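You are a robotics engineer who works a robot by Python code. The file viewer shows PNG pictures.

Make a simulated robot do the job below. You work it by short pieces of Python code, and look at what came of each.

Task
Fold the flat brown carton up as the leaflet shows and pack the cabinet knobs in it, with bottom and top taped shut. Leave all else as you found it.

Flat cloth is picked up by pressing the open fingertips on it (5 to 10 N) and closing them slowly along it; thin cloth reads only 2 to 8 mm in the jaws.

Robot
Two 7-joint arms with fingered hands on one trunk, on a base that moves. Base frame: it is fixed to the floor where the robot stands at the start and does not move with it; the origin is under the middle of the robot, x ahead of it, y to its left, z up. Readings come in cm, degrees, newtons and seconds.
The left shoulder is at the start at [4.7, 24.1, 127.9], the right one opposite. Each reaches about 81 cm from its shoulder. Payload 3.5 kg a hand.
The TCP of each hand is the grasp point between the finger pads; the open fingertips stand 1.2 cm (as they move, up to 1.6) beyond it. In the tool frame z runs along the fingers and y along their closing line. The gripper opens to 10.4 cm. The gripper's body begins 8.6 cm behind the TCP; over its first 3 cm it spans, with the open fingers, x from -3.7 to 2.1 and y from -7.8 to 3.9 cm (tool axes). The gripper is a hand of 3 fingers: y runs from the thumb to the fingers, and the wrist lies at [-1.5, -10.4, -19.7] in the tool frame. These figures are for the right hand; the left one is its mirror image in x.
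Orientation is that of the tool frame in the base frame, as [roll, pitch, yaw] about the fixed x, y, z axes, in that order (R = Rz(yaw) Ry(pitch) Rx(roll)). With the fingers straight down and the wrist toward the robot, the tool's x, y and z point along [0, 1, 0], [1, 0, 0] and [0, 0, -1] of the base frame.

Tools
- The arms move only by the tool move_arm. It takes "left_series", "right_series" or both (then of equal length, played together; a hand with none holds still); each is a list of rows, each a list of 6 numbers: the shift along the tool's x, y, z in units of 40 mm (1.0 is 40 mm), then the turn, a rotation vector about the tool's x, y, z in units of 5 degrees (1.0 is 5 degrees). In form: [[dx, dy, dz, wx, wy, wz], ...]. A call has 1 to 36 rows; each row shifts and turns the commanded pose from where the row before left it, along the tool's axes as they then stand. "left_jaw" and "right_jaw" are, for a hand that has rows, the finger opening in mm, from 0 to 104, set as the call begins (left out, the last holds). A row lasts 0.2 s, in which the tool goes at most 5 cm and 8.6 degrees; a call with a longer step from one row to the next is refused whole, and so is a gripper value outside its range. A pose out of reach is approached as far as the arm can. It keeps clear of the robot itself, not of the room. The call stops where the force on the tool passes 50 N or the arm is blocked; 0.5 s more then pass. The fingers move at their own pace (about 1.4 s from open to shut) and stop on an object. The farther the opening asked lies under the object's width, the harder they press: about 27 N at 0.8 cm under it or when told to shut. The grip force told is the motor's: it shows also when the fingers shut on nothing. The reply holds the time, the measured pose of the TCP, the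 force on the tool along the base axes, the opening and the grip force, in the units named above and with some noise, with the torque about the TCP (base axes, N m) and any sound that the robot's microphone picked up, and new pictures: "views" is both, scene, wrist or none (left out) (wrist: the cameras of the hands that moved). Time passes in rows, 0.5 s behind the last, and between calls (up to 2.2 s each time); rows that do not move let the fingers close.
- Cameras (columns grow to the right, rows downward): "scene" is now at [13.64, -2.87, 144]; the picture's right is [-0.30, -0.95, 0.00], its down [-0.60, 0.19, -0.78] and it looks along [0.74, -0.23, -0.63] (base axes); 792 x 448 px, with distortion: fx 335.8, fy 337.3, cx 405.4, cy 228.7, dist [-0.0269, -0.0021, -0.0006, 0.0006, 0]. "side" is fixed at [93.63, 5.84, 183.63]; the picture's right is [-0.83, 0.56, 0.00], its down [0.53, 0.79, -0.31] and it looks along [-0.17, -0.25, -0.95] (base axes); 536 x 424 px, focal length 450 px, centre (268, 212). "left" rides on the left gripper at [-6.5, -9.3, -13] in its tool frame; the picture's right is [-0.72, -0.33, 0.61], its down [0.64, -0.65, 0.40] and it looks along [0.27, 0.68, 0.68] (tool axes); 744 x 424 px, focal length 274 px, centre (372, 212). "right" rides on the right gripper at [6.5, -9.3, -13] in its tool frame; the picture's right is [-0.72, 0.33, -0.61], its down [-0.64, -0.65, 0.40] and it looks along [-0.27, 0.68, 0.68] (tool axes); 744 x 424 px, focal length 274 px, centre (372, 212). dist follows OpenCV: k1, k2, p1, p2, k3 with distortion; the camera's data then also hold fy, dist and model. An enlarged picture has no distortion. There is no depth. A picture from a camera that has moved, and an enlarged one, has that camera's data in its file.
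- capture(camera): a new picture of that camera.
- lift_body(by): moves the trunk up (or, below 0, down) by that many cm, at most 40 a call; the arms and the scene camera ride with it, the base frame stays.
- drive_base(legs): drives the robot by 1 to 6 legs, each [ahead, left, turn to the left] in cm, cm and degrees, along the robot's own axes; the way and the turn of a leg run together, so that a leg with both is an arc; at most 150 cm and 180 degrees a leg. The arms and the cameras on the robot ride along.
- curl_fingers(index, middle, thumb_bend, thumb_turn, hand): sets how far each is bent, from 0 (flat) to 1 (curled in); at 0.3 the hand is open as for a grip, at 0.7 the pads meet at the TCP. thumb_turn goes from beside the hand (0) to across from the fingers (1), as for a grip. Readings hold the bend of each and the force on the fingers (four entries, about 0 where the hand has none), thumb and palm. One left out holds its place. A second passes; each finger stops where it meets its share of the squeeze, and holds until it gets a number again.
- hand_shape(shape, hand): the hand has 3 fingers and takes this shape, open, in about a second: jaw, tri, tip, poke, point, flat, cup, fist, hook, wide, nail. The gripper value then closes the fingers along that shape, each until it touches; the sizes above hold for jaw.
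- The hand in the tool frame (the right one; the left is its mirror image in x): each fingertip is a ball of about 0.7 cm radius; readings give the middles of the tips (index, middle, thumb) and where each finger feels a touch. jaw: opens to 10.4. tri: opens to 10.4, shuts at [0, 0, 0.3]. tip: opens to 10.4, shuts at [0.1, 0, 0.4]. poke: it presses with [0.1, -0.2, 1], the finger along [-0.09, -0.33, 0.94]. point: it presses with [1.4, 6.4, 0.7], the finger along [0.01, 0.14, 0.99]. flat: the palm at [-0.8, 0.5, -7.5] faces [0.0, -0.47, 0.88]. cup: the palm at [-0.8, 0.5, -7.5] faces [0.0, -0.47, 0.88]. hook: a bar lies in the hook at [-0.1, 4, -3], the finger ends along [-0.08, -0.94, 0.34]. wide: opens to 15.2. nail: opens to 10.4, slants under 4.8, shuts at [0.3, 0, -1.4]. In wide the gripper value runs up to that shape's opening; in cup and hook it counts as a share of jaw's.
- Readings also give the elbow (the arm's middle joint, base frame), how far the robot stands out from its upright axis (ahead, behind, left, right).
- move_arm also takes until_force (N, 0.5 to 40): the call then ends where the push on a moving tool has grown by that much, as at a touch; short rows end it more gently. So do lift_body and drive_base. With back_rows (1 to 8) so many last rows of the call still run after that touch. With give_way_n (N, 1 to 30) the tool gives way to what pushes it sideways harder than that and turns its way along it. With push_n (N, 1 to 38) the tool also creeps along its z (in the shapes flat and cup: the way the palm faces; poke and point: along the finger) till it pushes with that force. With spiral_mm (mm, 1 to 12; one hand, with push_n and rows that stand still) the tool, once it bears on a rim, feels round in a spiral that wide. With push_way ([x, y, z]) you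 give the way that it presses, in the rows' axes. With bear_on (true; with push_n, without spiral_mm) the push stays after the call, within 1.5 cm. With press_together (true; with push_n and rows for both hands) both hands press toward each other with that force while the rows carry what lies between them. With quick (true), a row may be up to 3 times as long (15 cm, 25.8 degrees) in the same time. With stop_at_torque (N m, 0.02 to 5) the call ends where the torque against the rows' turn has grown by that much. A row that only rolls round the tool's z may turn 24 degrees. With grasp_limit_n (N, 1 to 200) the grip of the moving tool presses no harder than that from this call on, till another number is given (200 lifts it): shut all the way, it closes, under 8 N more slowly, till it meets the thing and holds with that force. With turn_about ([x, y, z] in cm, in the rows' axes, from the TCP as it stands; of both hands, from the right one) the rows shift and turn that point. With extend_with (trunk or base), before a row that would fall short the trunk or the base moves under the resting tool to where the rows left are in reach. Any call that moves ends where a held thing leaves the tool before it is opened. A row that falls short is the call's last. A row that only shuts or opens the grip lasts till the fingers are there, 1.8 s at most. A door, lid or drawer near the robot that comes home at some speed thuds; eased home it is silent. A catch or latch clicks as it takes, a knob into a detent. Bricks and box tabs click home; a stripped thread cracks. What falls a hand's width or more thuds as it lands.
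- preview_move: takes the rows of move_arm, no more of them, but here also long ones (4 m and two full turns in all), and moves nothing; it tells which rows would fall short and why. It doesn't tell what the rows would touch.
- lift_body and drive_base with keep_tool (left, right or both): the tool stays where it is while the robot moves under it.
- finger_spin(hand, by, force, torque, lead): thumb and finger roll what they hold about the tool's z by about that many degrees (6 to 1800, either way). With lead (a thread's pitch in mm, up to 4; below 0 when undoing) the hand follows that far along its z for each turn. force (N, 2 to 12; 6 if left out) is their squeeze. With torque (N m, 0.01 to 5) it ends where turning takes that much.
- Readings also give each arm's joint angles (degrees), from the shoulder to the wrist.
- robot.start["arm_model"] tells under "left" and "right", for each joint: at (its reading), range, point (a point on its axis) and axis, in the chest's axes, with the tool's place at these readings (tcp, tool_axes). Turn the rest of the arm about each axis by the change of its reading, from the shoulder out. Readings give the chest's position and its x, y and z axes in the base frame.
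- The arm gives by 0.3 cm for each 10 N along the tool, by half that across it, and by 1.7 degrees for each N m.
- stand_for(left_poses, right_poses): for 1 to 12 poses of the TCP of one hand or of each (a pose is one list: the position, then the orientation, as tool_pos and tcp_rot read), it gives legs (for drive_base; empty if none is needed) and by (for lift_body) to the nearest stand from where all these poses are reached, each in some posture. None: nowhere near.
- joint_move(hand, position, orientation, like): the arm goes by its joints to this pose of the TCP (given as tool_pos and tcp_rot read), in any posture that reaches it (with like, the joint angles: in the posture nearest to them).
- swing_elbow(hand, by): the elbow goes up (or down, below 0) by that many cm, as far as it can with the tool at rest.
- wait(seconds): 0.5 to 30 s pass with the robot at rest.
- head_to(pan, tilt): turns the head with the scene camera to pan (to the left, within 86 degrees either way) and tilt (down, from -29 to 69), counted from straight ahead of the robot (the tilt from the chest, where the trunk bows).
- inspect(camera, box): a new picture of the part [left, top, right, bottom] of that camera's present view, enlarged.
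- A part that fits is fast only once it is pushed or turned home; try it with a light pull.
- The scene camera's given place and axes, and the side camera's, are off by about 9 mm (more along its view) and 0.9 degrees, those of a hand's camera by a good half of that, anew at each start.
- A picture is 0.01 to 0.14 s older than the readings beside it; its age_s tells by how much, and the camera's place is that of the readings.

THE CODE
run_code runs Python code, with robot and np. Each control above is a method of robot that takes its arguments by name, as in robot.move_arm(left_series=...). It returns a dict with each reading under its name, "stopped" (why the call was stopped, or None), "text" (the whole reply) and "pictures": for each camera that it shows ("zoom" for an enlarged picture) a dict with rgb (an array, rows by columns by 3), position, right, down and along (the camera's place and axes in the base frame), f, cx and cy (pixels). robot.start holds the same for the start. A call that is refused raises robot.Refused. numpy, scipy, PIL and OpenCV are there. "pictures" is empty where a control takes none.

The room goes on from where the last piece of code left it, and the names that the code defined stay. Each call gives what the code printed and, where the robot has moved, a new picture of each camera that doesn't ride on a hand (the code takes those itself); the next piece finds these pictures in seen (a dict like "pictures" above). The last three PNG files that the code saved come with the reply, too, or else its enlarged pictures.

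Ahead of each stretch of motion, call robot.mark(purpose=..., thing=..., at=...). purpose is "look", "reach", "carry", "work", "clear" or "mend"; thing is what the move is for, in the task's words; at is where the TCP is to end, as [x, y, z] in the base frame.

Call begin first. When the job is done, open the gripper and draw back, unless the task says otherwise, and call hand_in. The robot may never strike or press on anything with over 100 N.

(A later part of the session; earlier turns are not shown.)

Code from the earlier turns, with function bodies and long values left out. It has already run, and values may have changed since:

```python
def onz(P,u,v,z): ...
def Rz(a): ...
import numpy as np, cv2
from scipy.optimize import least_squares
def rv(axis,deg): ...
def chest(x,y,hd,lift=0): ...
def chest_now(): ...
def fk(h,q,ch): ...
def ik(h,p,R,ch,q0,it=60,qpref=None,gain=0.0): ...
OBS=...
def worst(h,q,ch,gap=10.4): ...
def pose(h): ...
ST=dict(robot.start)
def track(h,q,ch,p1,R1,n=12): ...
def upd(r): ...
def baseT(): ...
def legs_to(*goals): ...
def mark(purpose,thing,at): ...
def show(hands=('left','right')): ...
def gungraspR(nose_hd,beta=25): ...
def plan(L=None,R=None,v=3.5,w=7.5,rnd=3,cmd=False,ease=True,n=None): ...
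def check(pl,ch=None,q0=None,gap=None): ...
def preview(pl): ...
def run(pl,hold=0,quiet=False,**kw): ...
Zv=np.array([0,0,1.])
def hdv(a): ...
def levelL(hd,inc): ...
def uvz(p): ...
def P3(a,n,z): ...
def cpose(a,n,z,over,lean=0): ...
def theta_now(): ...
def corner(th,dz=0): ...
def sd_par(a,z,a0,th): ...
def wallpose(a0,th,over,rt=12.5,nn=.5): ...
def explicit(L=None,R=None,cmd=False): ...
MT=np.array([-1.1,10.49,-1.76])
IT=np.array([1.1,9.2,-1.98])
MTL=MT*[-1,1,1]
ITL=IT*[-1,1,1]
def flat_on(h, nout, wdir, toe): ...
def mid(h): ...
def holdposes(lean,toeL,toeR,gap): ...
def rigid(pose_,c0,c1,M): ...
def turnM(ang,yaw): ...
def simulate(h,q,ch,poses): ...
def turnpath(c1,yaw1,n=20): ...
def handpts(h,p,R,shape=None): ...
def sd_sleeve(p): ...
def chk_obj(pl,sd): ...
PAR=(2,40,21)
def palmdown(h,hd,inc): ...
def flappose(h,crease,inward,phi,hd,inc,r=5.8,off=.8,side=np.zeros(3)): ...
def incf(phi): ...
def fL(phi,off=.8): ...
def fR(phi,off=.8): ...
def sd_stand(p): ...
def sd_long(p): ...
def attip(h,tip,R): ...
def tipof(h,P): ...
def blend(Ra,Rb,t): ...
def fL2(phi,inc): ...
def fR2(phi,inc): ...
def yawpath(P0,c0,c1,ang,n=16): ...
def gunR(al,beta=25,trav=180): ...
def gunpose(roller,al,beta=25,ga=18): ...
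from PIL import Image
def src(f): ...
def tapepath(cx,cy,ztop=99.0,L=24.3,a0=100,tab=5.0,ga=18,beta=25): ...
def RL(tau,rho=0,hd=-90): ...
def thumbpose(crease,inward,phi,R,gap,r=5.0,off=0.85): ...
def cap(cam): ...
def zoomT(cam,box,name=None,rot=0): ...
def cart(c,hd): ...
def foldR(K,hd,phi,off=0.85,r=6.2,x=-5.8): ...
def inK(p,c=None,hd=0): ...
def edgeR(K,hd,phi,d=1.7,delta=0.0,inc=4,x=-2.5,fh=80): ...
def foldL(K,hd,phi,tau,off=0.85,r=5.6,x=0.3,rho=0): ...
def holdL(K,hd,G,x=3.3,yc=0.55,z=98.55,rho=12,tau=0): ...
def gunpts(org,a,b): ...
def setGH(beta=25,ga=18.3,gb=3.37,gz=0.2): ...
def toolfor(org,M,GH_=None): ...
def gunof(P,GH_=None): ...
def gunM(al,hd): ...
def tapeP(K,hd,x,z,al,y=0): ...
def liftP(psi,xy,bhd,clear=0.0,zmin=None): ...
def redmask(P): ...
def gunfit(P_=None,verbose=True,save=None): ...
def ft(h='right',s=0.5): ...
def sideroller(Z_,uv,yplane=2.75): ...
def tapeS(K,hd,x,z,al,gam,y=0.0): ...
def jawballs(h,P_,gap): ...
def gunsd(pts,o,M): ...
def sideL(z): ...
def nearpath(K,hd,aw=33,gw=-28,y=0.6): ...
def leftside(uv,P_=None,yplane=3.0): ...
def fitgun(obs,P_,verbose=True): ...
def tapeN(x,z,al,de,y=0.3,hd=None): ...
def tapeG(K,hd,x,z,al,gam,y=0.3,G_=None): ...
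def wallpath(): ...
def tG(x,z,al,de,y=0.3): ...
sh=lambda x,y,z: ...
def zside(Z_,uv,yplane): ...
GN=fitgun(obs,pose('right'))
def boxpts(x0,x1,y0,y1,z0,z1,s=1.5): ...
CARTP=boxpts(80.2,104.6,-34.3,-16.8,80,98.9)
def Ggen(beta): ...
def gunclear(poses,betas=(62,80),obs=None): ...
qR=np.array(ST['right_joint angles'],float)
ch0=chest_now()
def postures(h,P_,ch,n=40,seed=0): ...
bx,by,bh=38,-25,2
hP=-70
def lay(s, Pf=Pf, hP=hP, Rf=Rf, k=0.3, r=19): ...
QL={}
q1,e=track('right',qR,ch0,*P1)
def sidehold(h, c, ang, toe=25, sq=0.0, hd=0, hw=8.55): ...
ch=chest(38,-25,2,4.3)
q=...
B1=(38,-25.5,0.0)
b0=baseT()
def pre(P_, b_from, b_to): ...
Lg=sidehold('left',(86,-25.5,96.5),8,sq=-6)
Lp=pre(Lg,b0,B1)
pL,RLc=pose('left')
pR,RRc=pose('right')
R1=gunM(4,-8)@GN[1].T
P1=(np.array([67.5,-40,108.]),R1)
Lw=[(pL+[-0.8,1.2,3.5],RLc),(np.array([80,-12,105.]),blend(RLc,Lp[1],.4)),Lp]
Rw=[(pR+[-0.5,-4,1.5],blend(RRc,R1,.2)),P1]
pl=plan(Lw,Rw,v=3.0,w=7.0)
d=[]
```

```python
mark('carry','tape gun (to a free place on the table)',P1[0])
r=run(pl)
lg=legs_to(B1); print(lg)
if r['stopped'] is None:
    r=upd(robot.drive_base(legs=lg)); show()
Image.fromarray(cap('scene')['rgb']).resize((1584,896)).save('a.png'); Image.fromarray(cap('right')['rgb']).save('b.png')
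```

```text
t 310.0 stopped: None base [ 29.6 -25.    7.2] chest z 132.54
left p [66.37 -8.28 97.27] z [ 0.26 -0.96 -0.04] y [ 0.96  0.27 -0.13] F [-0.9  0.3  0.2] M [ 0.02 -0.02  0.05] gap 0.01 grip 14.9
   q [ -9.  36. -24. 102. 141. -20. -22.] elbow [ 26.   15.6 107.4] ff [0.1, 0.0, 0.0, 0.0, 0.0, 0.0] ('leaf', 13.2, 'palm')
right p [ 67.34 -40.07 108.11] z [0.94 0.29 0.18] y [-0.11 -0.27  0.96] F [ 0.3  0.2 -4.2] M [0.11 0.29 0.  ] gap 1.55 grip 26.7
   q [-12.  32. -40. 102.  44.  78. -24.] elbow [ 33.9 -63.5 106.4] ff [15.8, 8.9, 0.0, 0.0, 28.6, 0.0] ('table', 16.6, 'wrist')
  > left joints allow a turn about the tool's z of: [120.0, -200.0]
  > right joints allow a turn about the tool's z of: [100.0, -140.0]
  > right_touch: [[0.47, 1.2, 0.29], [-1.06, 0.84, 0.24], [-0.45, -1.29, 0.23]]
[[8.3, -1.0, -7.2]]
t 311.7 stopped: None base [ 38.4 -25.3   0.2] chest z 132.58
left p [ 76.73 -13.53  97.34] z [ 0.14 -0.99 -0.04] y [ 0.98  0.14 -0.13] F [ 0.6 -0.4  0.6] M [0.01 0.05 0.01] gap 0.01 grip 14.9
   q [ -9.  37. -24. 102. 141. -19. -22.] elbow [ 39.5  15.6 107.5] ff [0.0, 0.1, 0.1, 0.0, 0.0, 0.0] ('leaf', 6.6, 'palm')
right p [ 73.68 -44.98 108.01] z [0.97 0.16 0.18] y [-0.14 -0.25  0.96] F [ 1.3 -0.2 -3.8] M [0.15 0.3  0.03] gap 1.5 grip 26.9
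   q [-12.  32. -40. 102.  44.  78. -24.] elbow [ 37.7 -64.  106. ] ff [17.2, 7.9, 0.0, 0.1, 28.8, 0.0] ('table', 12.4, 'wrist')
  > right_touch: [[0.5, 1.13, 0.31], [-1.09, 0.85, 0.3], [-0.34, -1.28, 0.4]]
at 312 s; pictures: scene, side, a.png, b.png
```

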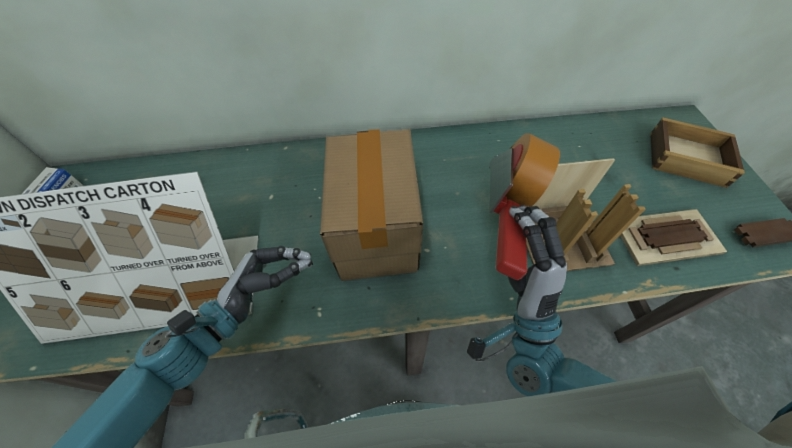

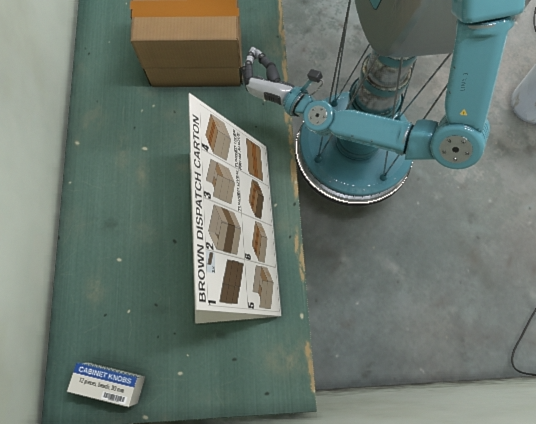

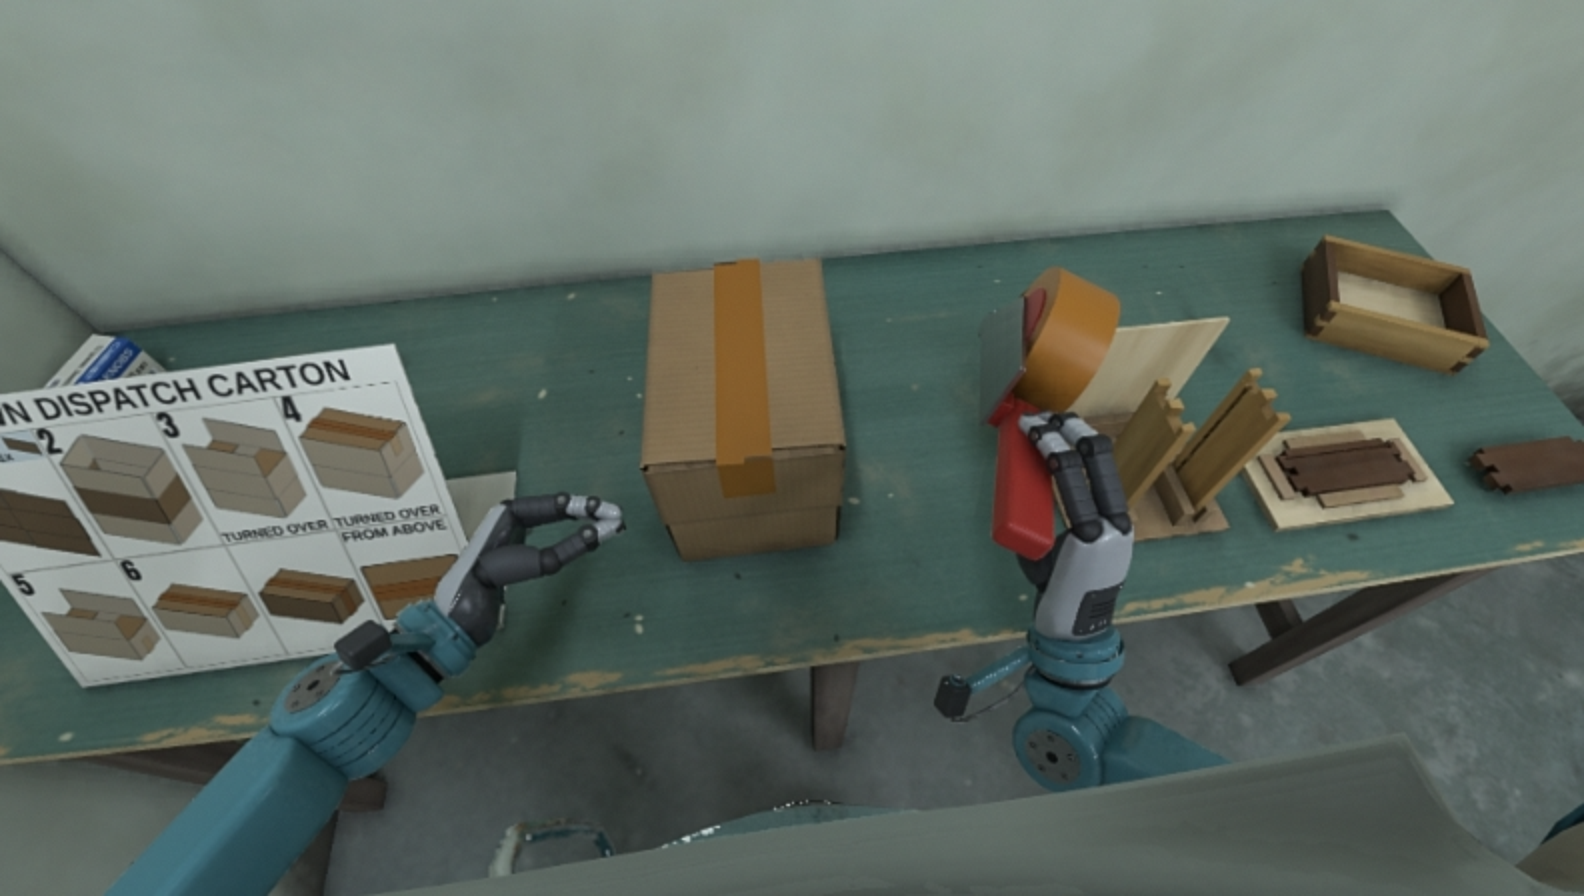

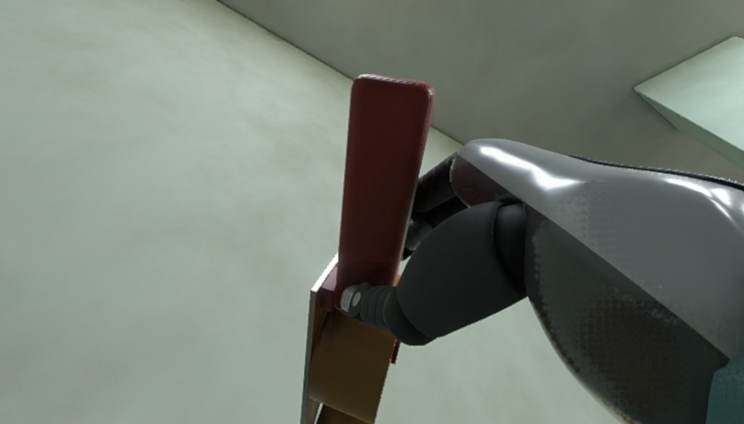

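```python
GN=gunfit(); print(np.round(GN[1],2))
Z1=zoomT('scene',[300,115,450,295],'a.png')
Z2=zoomT('scene',[0,165,250,350],'b.png')
Z3=zoomT('side',[110,0,270,110],'c.png')
print(Z1['rgb'].shape,Z2['rgb'].shape,Z3['rgb'].shape)
```

```text
gunfit [-0.05 -0.08 -0.02  0.04 21.12 24.31] rms 0.17 roller [-2.1, -24.9, 99.2] alpha 20.4 zg [0.51 0.7  0.51]
[[ 0.62 -0.4   0.67]
 [ 0.33  0.91  0.24]
 [-0.71  0.08  0.7 ]]
(447, 792, 3) (447, 792, 3) (424, 536, 3)
at 312 s; pictures: a.png, b.png, c.png
```

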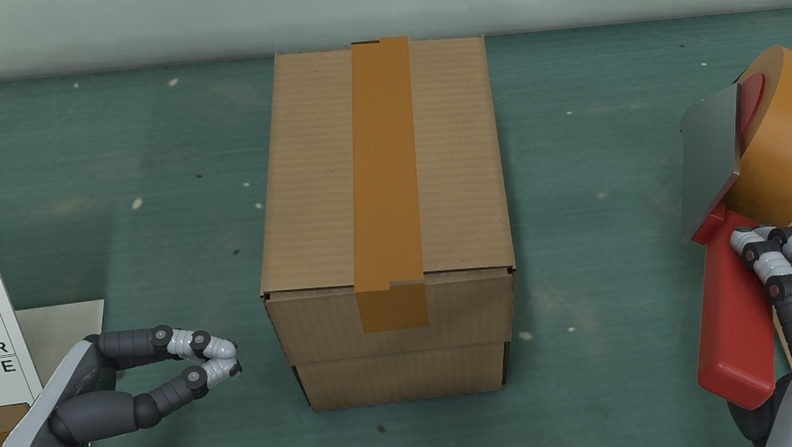

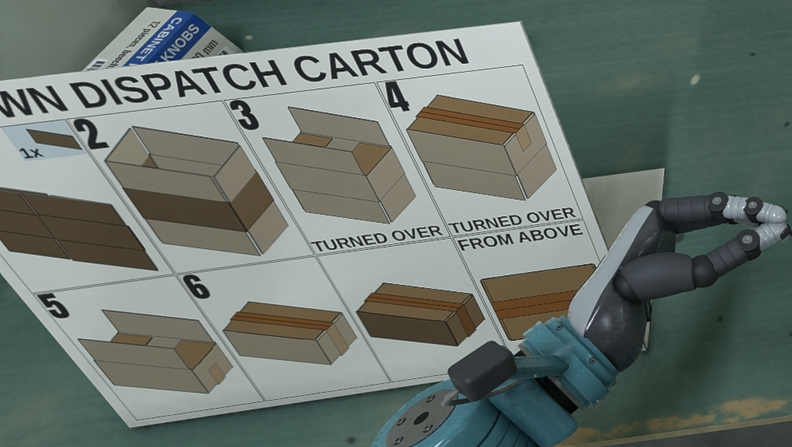

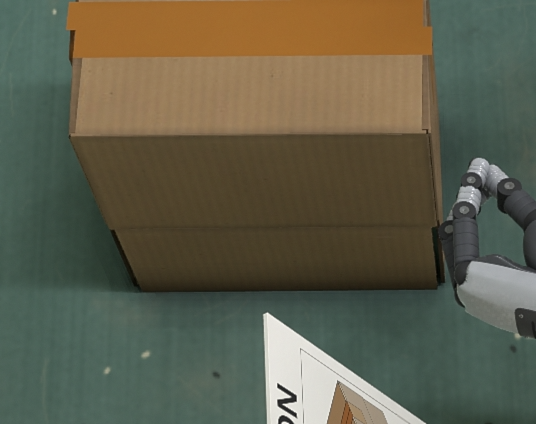

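```python
ch=chest_now(); qR=np.array(ST['right_joint angles'],float)
hP=-70; Pf=np.array([102.0,-52.0,83.25]); Rf=gungraspR(hP,27)
def lay(s,Pf=Pf,hP=hP,Rf=Rf,k=0.28,drag=2.0):
    a=np.radians(s+8.3); a0=np.radians(8.3)
    return (Pf+hdv(hP)*(20.3*(np.cos(a0)-np.cos(a))+drag*s/57)+Zv*20.3*(np.sin(a)-np.sin(a0)),rv(hdv(hP+90),k*s)@Rf)
qE,e=ik('right',*lay(57),ch,QL[60]); print(np.round(qE),e,np.round(lay(57)[0],1))
from scipy.interpolate import CubicSpline
p0=pose('right')[0]
wp=np.array([p0,[88,-47,109.5],[100,-54.5,107],[105.5,-61,103],lay(57)[0]]); tt=np.array([0,.36,.68,.88,1]); cs=CubicSpline(tt,wp,bc_type='natural')
def wristpath(h,q0,q1,pfun,ch,ts):
    out=[]; x=q0[[0,1,3]].copy()
    for t in ts:
        q=q0+(q1-q0)*t
        def f(x):
            qq=q.copy(); qq[[0,1,3]]=x; return fk(h,qq,ch)[0]-pfun(t)
        s=least_squares(f,x); x=s.x; q[[0,1,3]]=x; out.append((q.copy(),fk(h,q,ch)[:2],np.linalg.norm(s.fun)))
    return out
W=wristpath('right',qR,qE,cs,ch,np.linspace(0,1,11))
for q,P_,e in W: print(np.round(q),np.round(P_[0]),round(e,2),'z',np.round(P_[1][:,2],2),'y',np.round(P_[1][:,1],2),gunclear([P_],(45,68)),round(float(min(gunof(P_,Ggen(b))[0][2] for b in (45,68))),1),worst('right',q,ch,2))
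```

```text
[ 71.  24. -48.  21.  65. -46. -38.] 0.008278363789954453 [106.7 -64.8  98.8]
[-12.  32. -40. 102.  44.  78. -24.] [ 74. -45. 108.] 0.0 z [0.97 0.17 0.18] y [-0.14 -0.25  0.96] {'rack': 6.5, 'carton': 11.9, 'wall': 32.1} 104.3 ('table', 12.4, 'wrist')
[ -5.  43. -41. 105.  46.  65. -26.] [ 78. -45. 109.] 0.0 z [0.95 0.32 0.07] y [-0.07 -0.01  1.  ] {'rack': 8.9, 'carton': 11.1, 'wall': 28.3} 106.4 ('table', 12.7, 'wrist')
[  2.  52. -42. 106.  48.  53. -27.] [ 82. -46. 109.] 0.0 z [ 0.93  0.37 -0.06] y [-0.03  0.23  0.97] {'rack': 11.4, 'carton': 10.7, 'wall': 24.5} 106.4 ('rack', 8.8, 'wrist')
[  9.  56. -42. 107.  50.  41. -28.] [ 86. -46. 110.] 0.0 z [ 0.91  0.36 -0.19] y [0.02 0.42 0.91] {'rack': 13.6, 'carton': 11.4, 'wall': 20.7} 105.9 ('rack', 5.8, 'wrist')
[ 17.  58. -43. 105.  52.  28. -30.] [ 90. -48. 109.] 0.0 z [ 0.91  0.29 -0.31] y [0.1  0.56 0.82] {'rack': 14.0, 'carton': 11.6, 'wall': 17.1} 104.8 ('rack', 5.2, 'wrist')
[ 24.  59. -44. 102.  54.  16. -31.] [ 93. -50. 109.] 0.0 z [ 0.89  0.19 -0.42] y [0.2  0.66 0.72] {'rack': 13.5, 'carton': 12.8, 'wall': 13.8} 103.1 ('rack', 6.2, 'wrist')
[ 31.  57. -45.  97.  57.   4. -32.] [ 97. -52. 108.] 0.0 z [ 0.85  0.08 -0.53] y [0.32 0.72 0.62] {'rack': 12.8, 'carton': 14.1, 'wall': 11.0} 100.9 ('rack', 6.6, 'cam')
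[ 39.  54. -45.  90.  59.  -9. -34.] [101. -55. 107.] 0.0 z [ 0.77 -0.04 -0.64] y [0.46 0.73 0.51] {'rack': 11.4, 'carton': 15.8, 'wall': 9.1} 98.1 ('rack', 6.6, 'cam')
[ 46.  49. -46.  80.  61. -21. -35.] [104. -58. 105.] 0.0 z [ 0.65 -0.14 -0.75] y [0.6  0.7  0.39] {'rack': 10.2, 'carton': 17.7, 'wall': 8.2} 94.6 ('rack', 7.0, 'cam')
[ 54.  42. -47.  64.  63. -33. -36.] [106. -62. 102.] 0.0 z [ 0.45 -0.21 -0.87] y [0.75 0.62 0.24] {'rack': 9.3, 'carton': 19.5, 'wall': 7.5} 89.7 ('rack', 7.5, 'cam')
[ 71.  24. -48.  21.  65. -46. -38.] [107. -65.  99.] 0.01 z [ 0.07 -0.18 -0.98] y [0.94 0.34 0.  ] {'rack': 10.2, 'carton': 21.3, 'wall': 9.1} 83.1 ('rack', 9.5, 'cam')
at 312 s; pictures: none, as the robot has not moved
```

```python
hP=-75; Pf=np.array([100.8,-51.0,83.25]); Rf=gungraspR(hP,27)
L_=lambda s: lay(s,Pf,hP,Rf,0.25,1.0)
qE,e=ik('right',*L_(55),ch,QL[60]); print(np.round(qE),e,np.round(L_(55)[0],1))
wp=np.array([p0,[88,-46.5,109.5],[98.5,-53,107],[102.8,-59.5,102.5],L_(55)[0]]); cs=CubicSpline(tt,wp,bc_type='natural')
W=wristpath('right',qR,qE,cs,ch,np.linspace(0,1,21))
wps=[w[1] for w in W[1:]]+[L_(s) for s in (47,39,31,23,15,8,4)]
pl=plan(None,wps,v=2.6,w=6.5,rnd=1.5)
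check(pl); preview(pl)
Ps_=list(zip(pl['right'][2],pl['right'][3]))
print(gunclear(Ps_[:-10],(45,68)), gunclear(Ps_[-3:],(30,)))
print(simulate('right',qR,ch,Ps_))
```

```text
[ 61.  35. -52.  54.  49. -50.  -5.] 0.0057274187028130644 [103.9 -62.5  98.5]
right 29 rows; ik err 0.0 worst ('rack', 5.1, 'wrist', 7) q [ 52.  19. -66.  48.  12. -44.  28.] elbow [ 65.  -56.7 113.9]
every row is in reach
right fingertips at the last pose, as now bent (base frame): [[62.4, -95.4, 84.1], [61.8, -96.8, 84.8], [59.1, -95.1, 84.5]]
{'rack': 7.0, 'carton': 9.2, 'wall': 11.1} {'rack': 6.8, 'carton': 6.0, 'wall': 15.1}
(array([ 51.54,  18.75, -65.95,  48.38,  11.9 , -43.77,  28.36]), {'step': 8, 'margin': 39, 'err': 0.0, 'min6': 3, 'worst': ('rack', 4.9, 'thumb')})
at 312 s; pictures: scene, side
```

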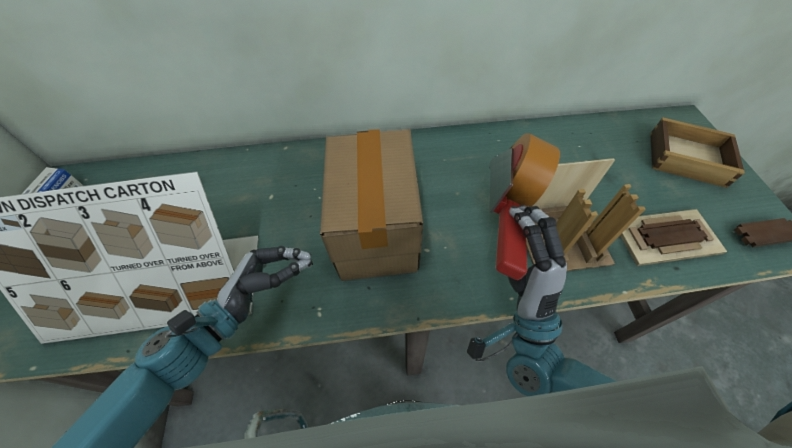

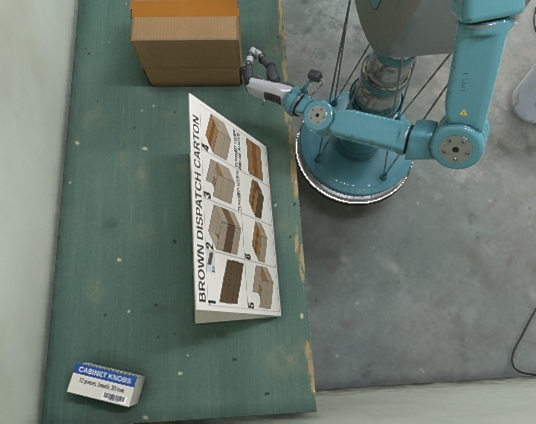

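```python
pl=plan(None,[w[1] for w in W[1:]],v=3.0,w=7.0,rnd=1.5)
mark('carry','tape gun (to a free place on the table)',Pf)
r=run(pl)
GN=gunfit(save='b.png'); o,M=gunof(pose('right'),GN); print('nose',np.round(o,1),'a',np.round(M[:,0],2),'b',np.round(M[:,1],2))
zoomT('scene',[430,100,680,300],'a.png');
```

```text
t 316.3 stopped: None base [ 38.4 -25.3   0.2] chest z 132.58
right p [103.72 -62.32  98.46] z [ 0.06 -0.22 -0.97] y [0.97 0.26 0.  ] F [-0.1 -0.9 -3.9] M [ 0.19  0.03 -0.02] gap 1.42 grip 27.2
   q [ 62.  36. -55.  55.  50. -50.  -3.] elbow [ 65.2 -65.4 120.5] ff [16.0, 9.6, 0.0, 0.1, 24.3, 0.5] ('rack', 8.3, 'thumb')
  > right joints allow a turn about the tool's z of: [80.0, -20.0]
  > right_touch: [[0.79, 0.96, 0.23], [-1.08, 0.88, 0.3], [-0.12, -1.3, 0.42]]
gunfit [-0.26 -0.04  0.76 -2.31 40.35  9.75] rms 1.6 roller [11.5, -48.4, 83.4] alpha 82.7 zg [-0.06  0.79 -0.61]
nose [101.8 -74.3  83.4] a [-0.07  0.61  0.79] b [1.   0.09 0.02]
at 316 s; pictures: scene, side, b.png, a.png
```

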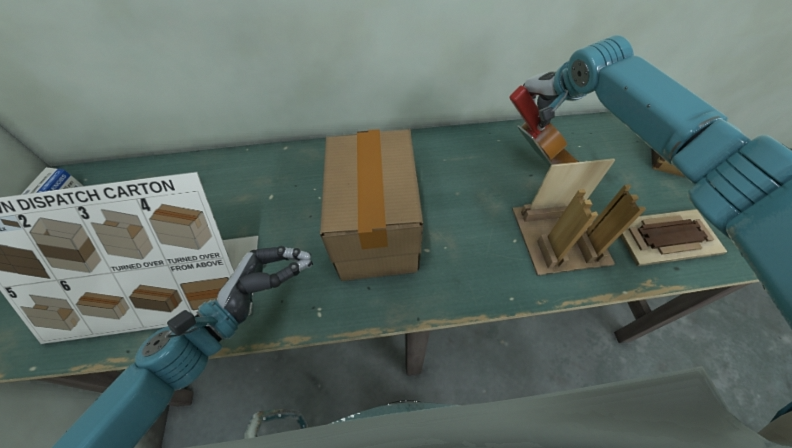

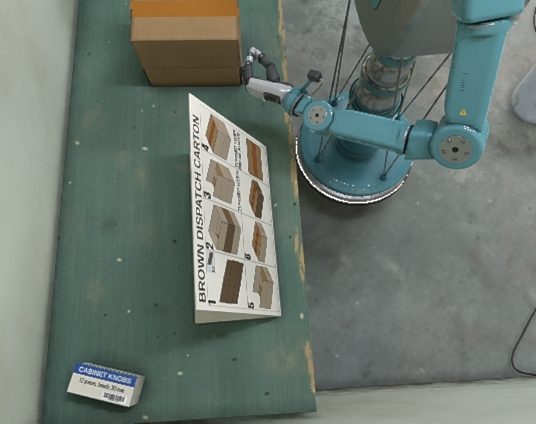

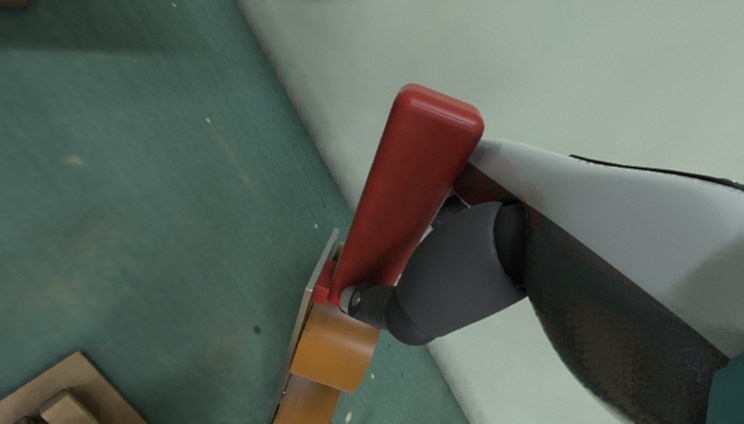

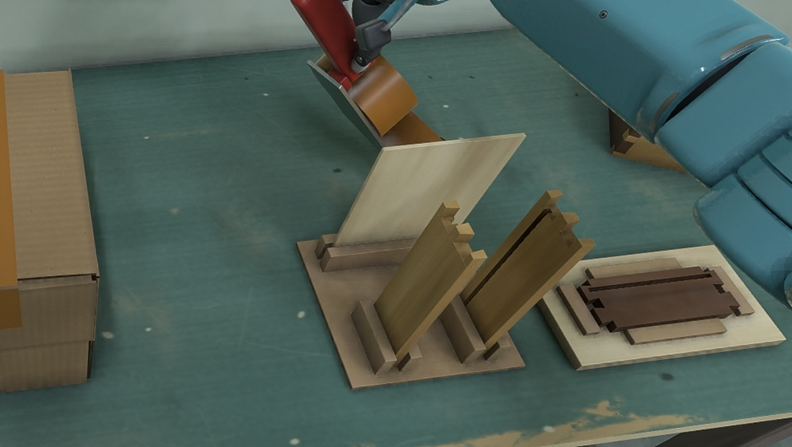

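```python
pl=plan(None,[L_(s) for s in (50,44,38,32,26,20,14,8,4,1)],v=1.7,w=4,rnd=1.0,cmd=True)
r=run(pl,hold=2)
GN=gunfit(save='b.png'); o,M=gunof(pose('right'),GN); print('nose',np.round(o,1),'a',np.round(M[:,0],2),'b',np.round(M[:,1],2))
zoomT('scene',[430,100,680,300],'a.png');
```

```text
t 319.6 stopped: None base [ 38.4 -25.3   0.2] chest z 132.58
right p [100.71 -51.08  83.51] z [ 0.12 -0.43 -0.89] y [ 0.96  0.26 -0.  ] F [ 1.3 -1.  -2.2] M [-0.12  0.12  0.  ] gap 1.53 grip 27.2
   q [ 50.  17. -63.  46.   9. -43.  28.] elbow [ 64.6 -56.1 113.2] ff [16.7, 8.8, 0.0, 0.1, 24.7, 0.0] ('table', 4.9, 'fing')
  > right joints allow a turn about the tool's z of: [40.0, -30.0]
  > right_touch: [[0.15, 1.01, 0.31], [-0.99, 0.84, 0.2], [0.18, -1.17, 0.31]]
gunfit [-0.3  -0.23  0.19  3.23  5.04 13.61] rms 0.77 roller [7.3, -44.1, 82.4] alpha 40.4 zg [ 0.04  0.06 -1.  ]
nose [ 97.8 -69.8  82.4] a [-0.03  1.    0.06] b [1.   0.03 0.04]
at 320 s; pictures: scene, side, b.png, a.png
```

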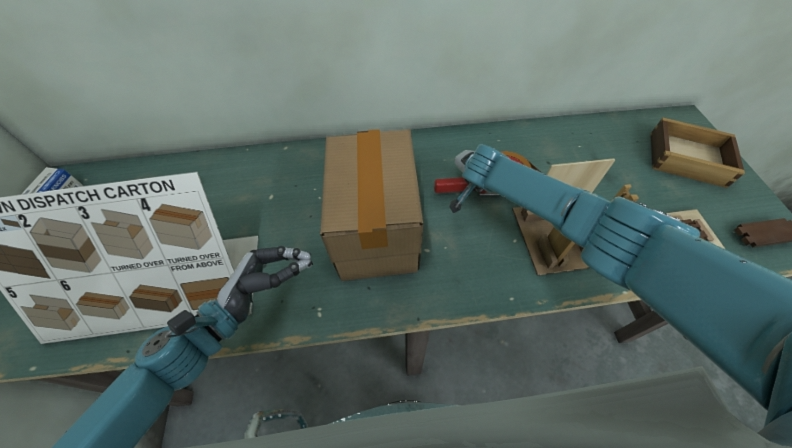

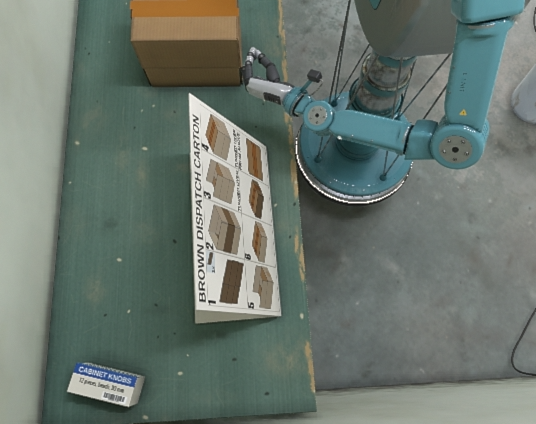

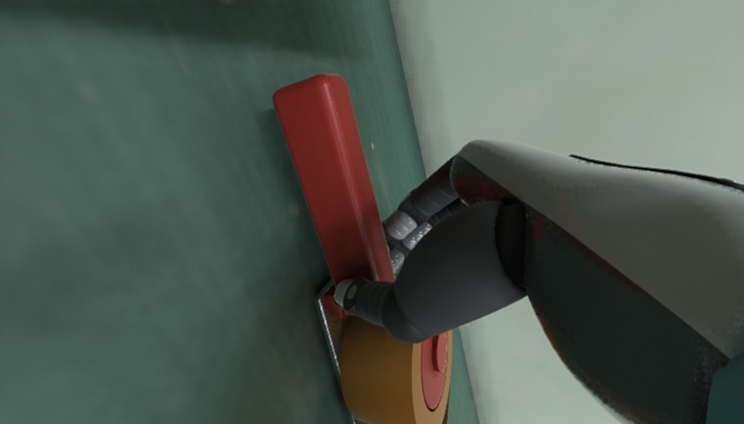

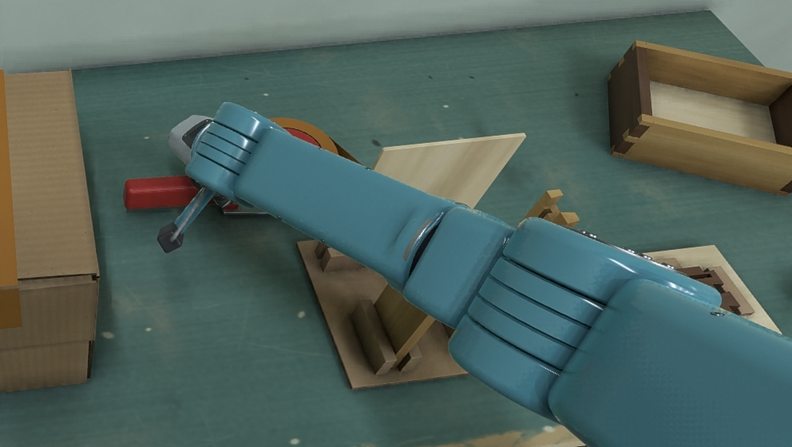

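```python
Zc=zoomT('scene',[300,115,450,295]); Zd=zoomT('side',[110,0,270,110])
cs_=[onz(Zc,u,v,98.8) for u,v in ((275,54),(485,37),(515,268),(261,296))]
print(np.round(cs_,1)); print('side', np.round([onz(Zd,u,v,98.8) for u,v in ((70,135),(430,133))],1), np.round([onz(Zd,u,v,80.05) for u,v in ((140,292),(438,289))],1))
print('feet',np.round([onz(Zc,u,v,80.05) for u,v in ((314,411),(503,390))],1))
pR,RRc=pose('right')
Rg=sidehold('right',(86,-25.5,96.5),8,sq=-6)
Rw=[(pR+[0,0,-0.45]-RRc[:,2]*4.5,RRc),(np.array([97,-47,96.]),blend(RRc,Rg[1],.15)),(np.array([87,-41.5,101.]),blend(RRc,Rg[1],.55)),Rg]
pl=plan(None,Rw,v=3.0,w=7.0); check(pl,gap=5); preview(pl)
print([round(float(min(np.linalg.norm(CARTP-x,axis=1).min()-rr for x,rr in zip(*jawballs('right',P_,5)))),1) for P_ in zip(pl['right'][2],pl['right'][3])])
```

```text
[[104.2 -17.5  98.8]
 [103.9 -35.   98.8]
 [ 80.5 -33.7  98.8]
 [ 80.6 -16.4  98.8]]
side [[104.7 -17.6  98.8]
 [ 80.5 -16.4  98.8]] [[104.6 -17.9  80. ]
 [ 81.1 -16.8  80. ]]
feet [[ 80.5 -17.   80. ]
 [ 80.3 -33.4  80. ]]
right 20 rows; ik err 0.01 worst ('table', 6.1, 'fing', 0) q [-12.  30. -16. 103. 123. -25.  -8.] elbow [ 37.8 -63.8 106.1]
every row is in reach
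right fingertips at the last pose, as now bent (base frame): [[48.4, -71.7, 97.6], [48.0, -71.6, 96.4], [46.0, -69.8, 98.2]]
[5.1, 3.9, 3.8, 5.3, 7.8, 9.3, 9.0, 8.4, 7.6, 7.0, 6.5, 6.0, 5.5, 4.9, 4.3, 4.0, 3.6, 3.2, 2.9, 2.7]
at 320 s; pictures: scene, side, 579_zoom.png, 580_zoom.png
```

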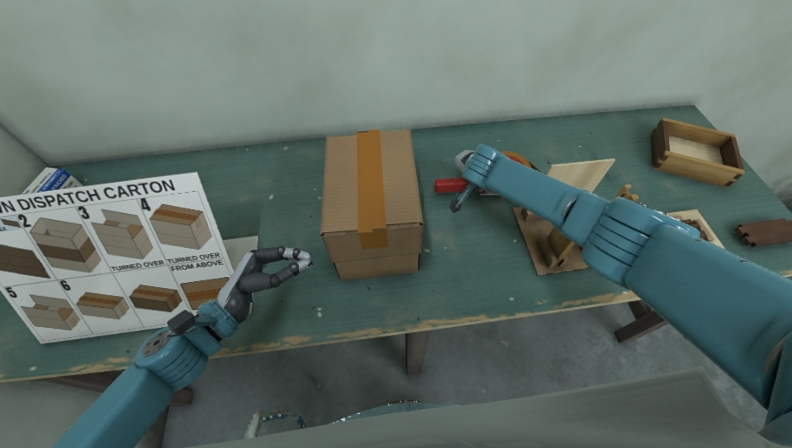

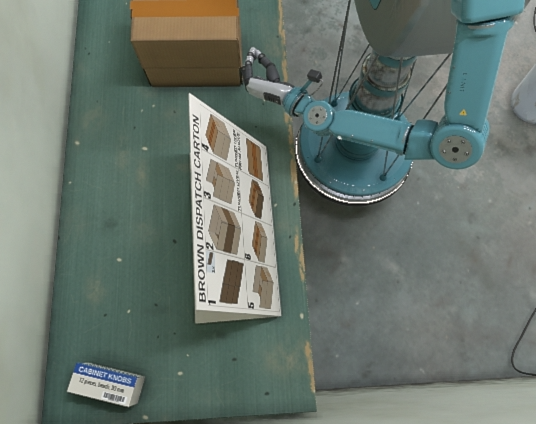

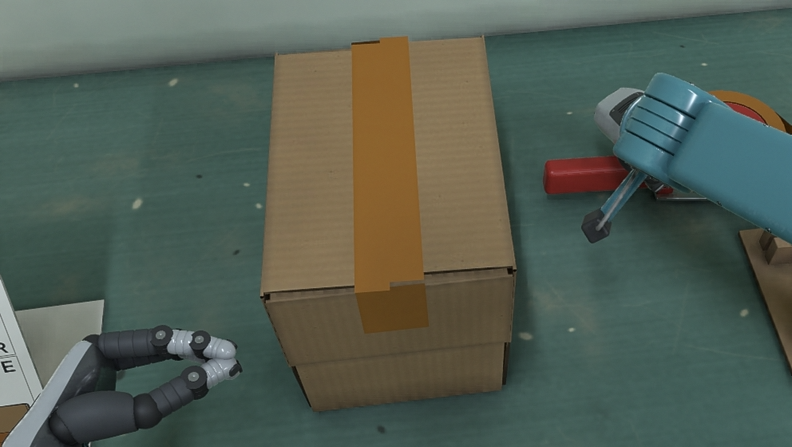

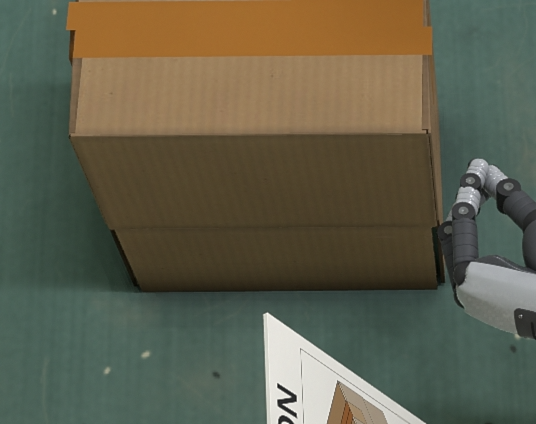

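```python
pR,RRc=pose('right')
r=run(explicit(None,[(pR+[0,0,-0.3],RRc),(pR+[0,0,-0.5],RRc)]),quiet=True); print(np.round(ST['right_force'],1) if 'right_force' in ST else [k for k in ST if 'right' in k])
pR,RRc=pose('right')
Rg=sidehold('right',(85.5,-25.5,96.5),8,sq=-6.8)
Rw=[(pR+[0,0.5,4.5],RRc),(np.array([97,-48,96.]),blend(RRc,Rg[1],.15)),(np.array([87,-42.5,101.]),blend(RRc,Rg[1],.55)),Rg]
pl=plan(None,Rw,v=3.0,w=7.0)
p_,R_,Ps_,Rs_=pl['right']; pl['right']=(p_,R_,np.concatenate([[p_]*3,Ps_]),np.concatenate([[R_]*3,Rs_]))
mark('clear','tape gun',Rg[0])
r=run(pl,right_jaw=48)
zoomT('scene',[430,100,680,300],'a.png');
```

```text
['right_tool_pos', 'right_tcp_rot', 'right_ft_force', 'right_moment', 'right_finger_gap', 'right_gripper_force', 'right_shape', 'right_bend', 'right_finger forces', 'right_fingertips', 'right_joint angles', 'right_elbow', "right joints allow a turn about the tool's z of", 'right_mean force', 'right_touch', 'stopped in row 7 (right hand)', 'stopped in row 6 (right hand)', 'stopped in row 4 (right hand)', 'stopped in row 5 (right hand)']
t 326.7 stopped: None base [ 38.4 -25.3   0.2] chest z 132.54
right p [ 76.15 -38.43  97.57] z [ 0.14  0.99 -0.04] y [ 0.98 -0.14 -0.13] F [ 1.1  0.3 -0.1] M [-0.    0.02 -0.02] gap 4.81 grip 0.0
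   q [-14.  28. -12. 103. 121. -28.  -8.] elbow [ 36.9 -63.2 105.9] ff [0.0, 0.1, 0.0, 0.1, 0.0, 0.0] ('rack', 9.9, 'wrist')
  > right joints allow a turn about the tool's z of: [20.0, -140.0]
at 327 s; pictures: scene, side, a.png
```

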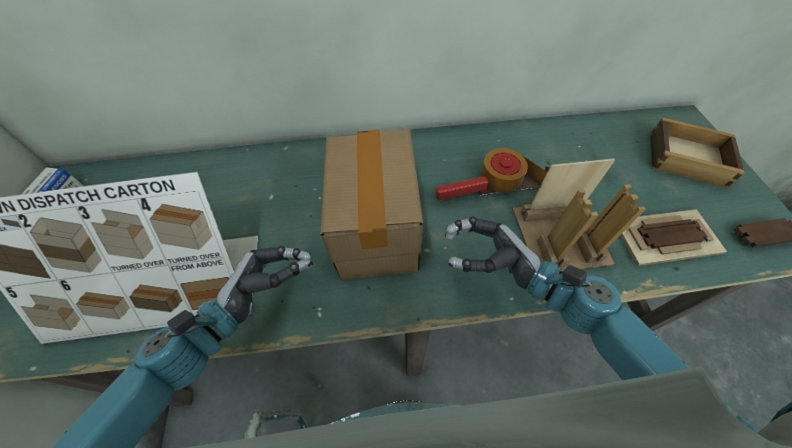

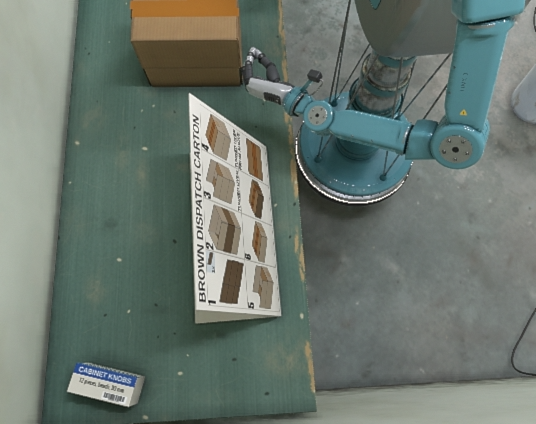

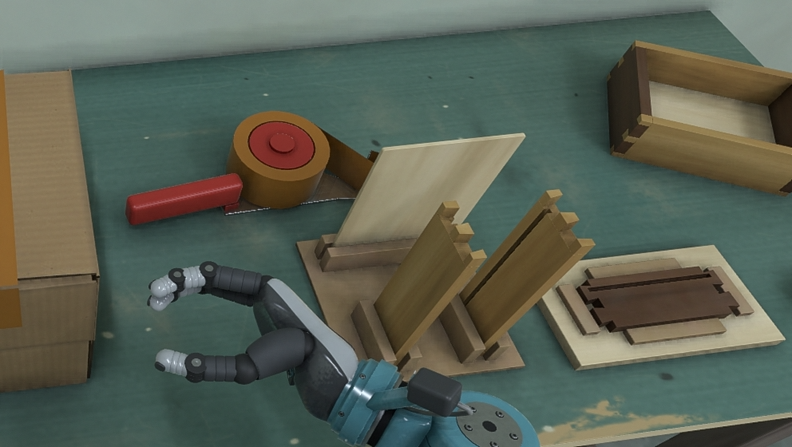

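```python
mark('reach','carton (to turn it upright)',(83,-19.5,93))
upd(robot.hand_shape(shape='flat',hand='left')); upd(robot.hand_shape(shape='flat',hand='right'))
print(ST['left_fingertips'],ST['right_fingertips'])
c0=np.array([92.3,-25.65,92.5]); h0=-2.9; A0=3; TOE=27
def grips(c,ang,hd,sq=0.0): return [sidehold(h,c,ang,TOE,sq,hd,8.6) for h in ('left','right')]
g0=grips(c0,A0,h0,-0.25)
for h,P_ in zip(('left','right'),g0): print(h,[inK(P_[0]+P_[1]@np.array(t),c0[:2],h0) for t in ST[h+'_fingertips']])
def sm(t): return t*t*(3-2*t)
def turnpath(G_,c0,c1,dh,h0,depth,n=18,mg=1.4):
    Lw=[];Rw=[];cs_=[]
    for i in range(1,n+1):
        t=i/n; s=sm(np.clip((t-0.06)/0.84,0,1)); th=90*s
        m=mg*min(1,t/0.12)*min(1,(1-t)/0.2)
        c=c0+(c1-c0)*sm(t); c[2]=80.05+depth(np.radians(th))+m+(c0[2]-80.05-depth(0))*(1-s)+(c1[2]-80.05-depth(np.pi/2))*s
        M=Rz(np.radians(dh*s))@rv(hdv(h0+90),th)
        Lw.append(rigid(G_[0],c0,c,M)); Rw.append(rigid(G_[1],c0,c,M)); cs_.append((round(th),*np.round(c,1)))
    return Lw,Rw,cs_
cA=np.array([87.5,-25.8,92.1])
Lw,Rw,cs_=turnpath(g0,c0,cA,2.9,h0,lambda t:12.05*np.sin(t)+12.45*np.cos(t),n=21); print(cs_)
gm=grips(c0+[-1.5,0,1],A0+2,h0,-2.2)
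pa=plan([gm[0],g0[0]],[gm[1],g0[1]],v=2.2,w=5)
pl=explicit(list(zip(*pa['left'][2:]))+Lw,list(zip(*pa['right'][2:]))+Rw)
check(pl); preview(pl)
```

```text
[[-1.23, 9.6, -2.58], [1.11, 10.58, -1.85], [-3.99, 5.65, -4.7]] [[1.11, 9.5, -2.33], [-1.16, 10.33, -1.51], [4.77, 5.31, -4.63]]
left [[-0.3, 10.2, 93.8], [0.7, 9.7, 91.4], [-4.3, 11.8, 96.7]]
right [[-0.4, -10.0, 93.6], [0.5, -9.3, 91.3], [-4.6, -11.7, 97.5]]
[(0, np.float64(92.3), np.float64(-25.7), np.float64(93.1)), (0, np.float64(92.2), np.float64(-25.7), np.float64(93.7)), (2, np.float64(92.0), np.float64(-25.7), np.float64(94.4)), (6, np.float64(91.8), np.float64(-25.7), np.float64(95.1)), (10, np.float64(91.6), np.float64(-25.7), np.float64(95.9)), (16, np.float64(91.3), np.float64(-25.7), np.float64(96.7)), (22, np.float64(91.1), np.float64(-25.7), np.float64(97.6)), (29, np.float64(90.7), np.float64(-25.7), np.float64(98.2)), (37, np.float64(90.4), np.float64(-25.7), np.float64(98.6)), (44, np.float64(90.1), np.float64(-25.7), np.float64(98.8)), (52, np.float64(89.7), np.float64(-25.7), np.float64(98.6)), (59, np.float64(89.4), np.float64(-25.7), np.float64(98.2)), (67, np.float64(89.1), np.float64(-25.8), np.float64(97.5)), (73, np.float64(88.7), np.float64(-25.8), np.float64(96.6)), (79, np.float64(88.5), np.float64(-25.8), np.float64(95.7)), (84, np.float64(88.2), np.float64(-25.8), np.float64(94.8)), (87, np.float64(88.0), np.float64(-25.8), np.float64(94.0)), (89, np.float64(87.8), np.float64(-25.8), np.float64(93.2)), (90, np.float64(87.6), np.float64(-25.8), np.float64(92.8)), (90, np.float64(87.5), np.float64(-25.8), np.float64(92.4)), (90, np.float64(87.5), np.float64(-25.8), np.float64(92.1))]
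left 27 rows; ik err 0.01 worst ('leaf', 2.3, 'wrist', 26) q [  93.   32. -128.   78.  164.  -39.   84.] elbow [ 68.9  12.6 130.6]
right 27 rows; ik err 0.01 worst ('table', 6.3, 'wrist', 5) q [  93.   33. -128.   78.  164.  -39.   83.] elbow [ 68.8 -64.  130.7]
every row is in reach
left fingertips at the last pose, as now bent (base frame): [[68.6, -58.4, 92.4], [66.3, -57.5, 91.4], [72.0, -58.4, 96.4]]
right fingertips at the last pose, as now bent (base frame): [[58.3, -75.6, 92.5], [56.6, -74.1, 91.6], [60.8, -79.1, 96.7]]
at 328 s; pictures: scene, side
```

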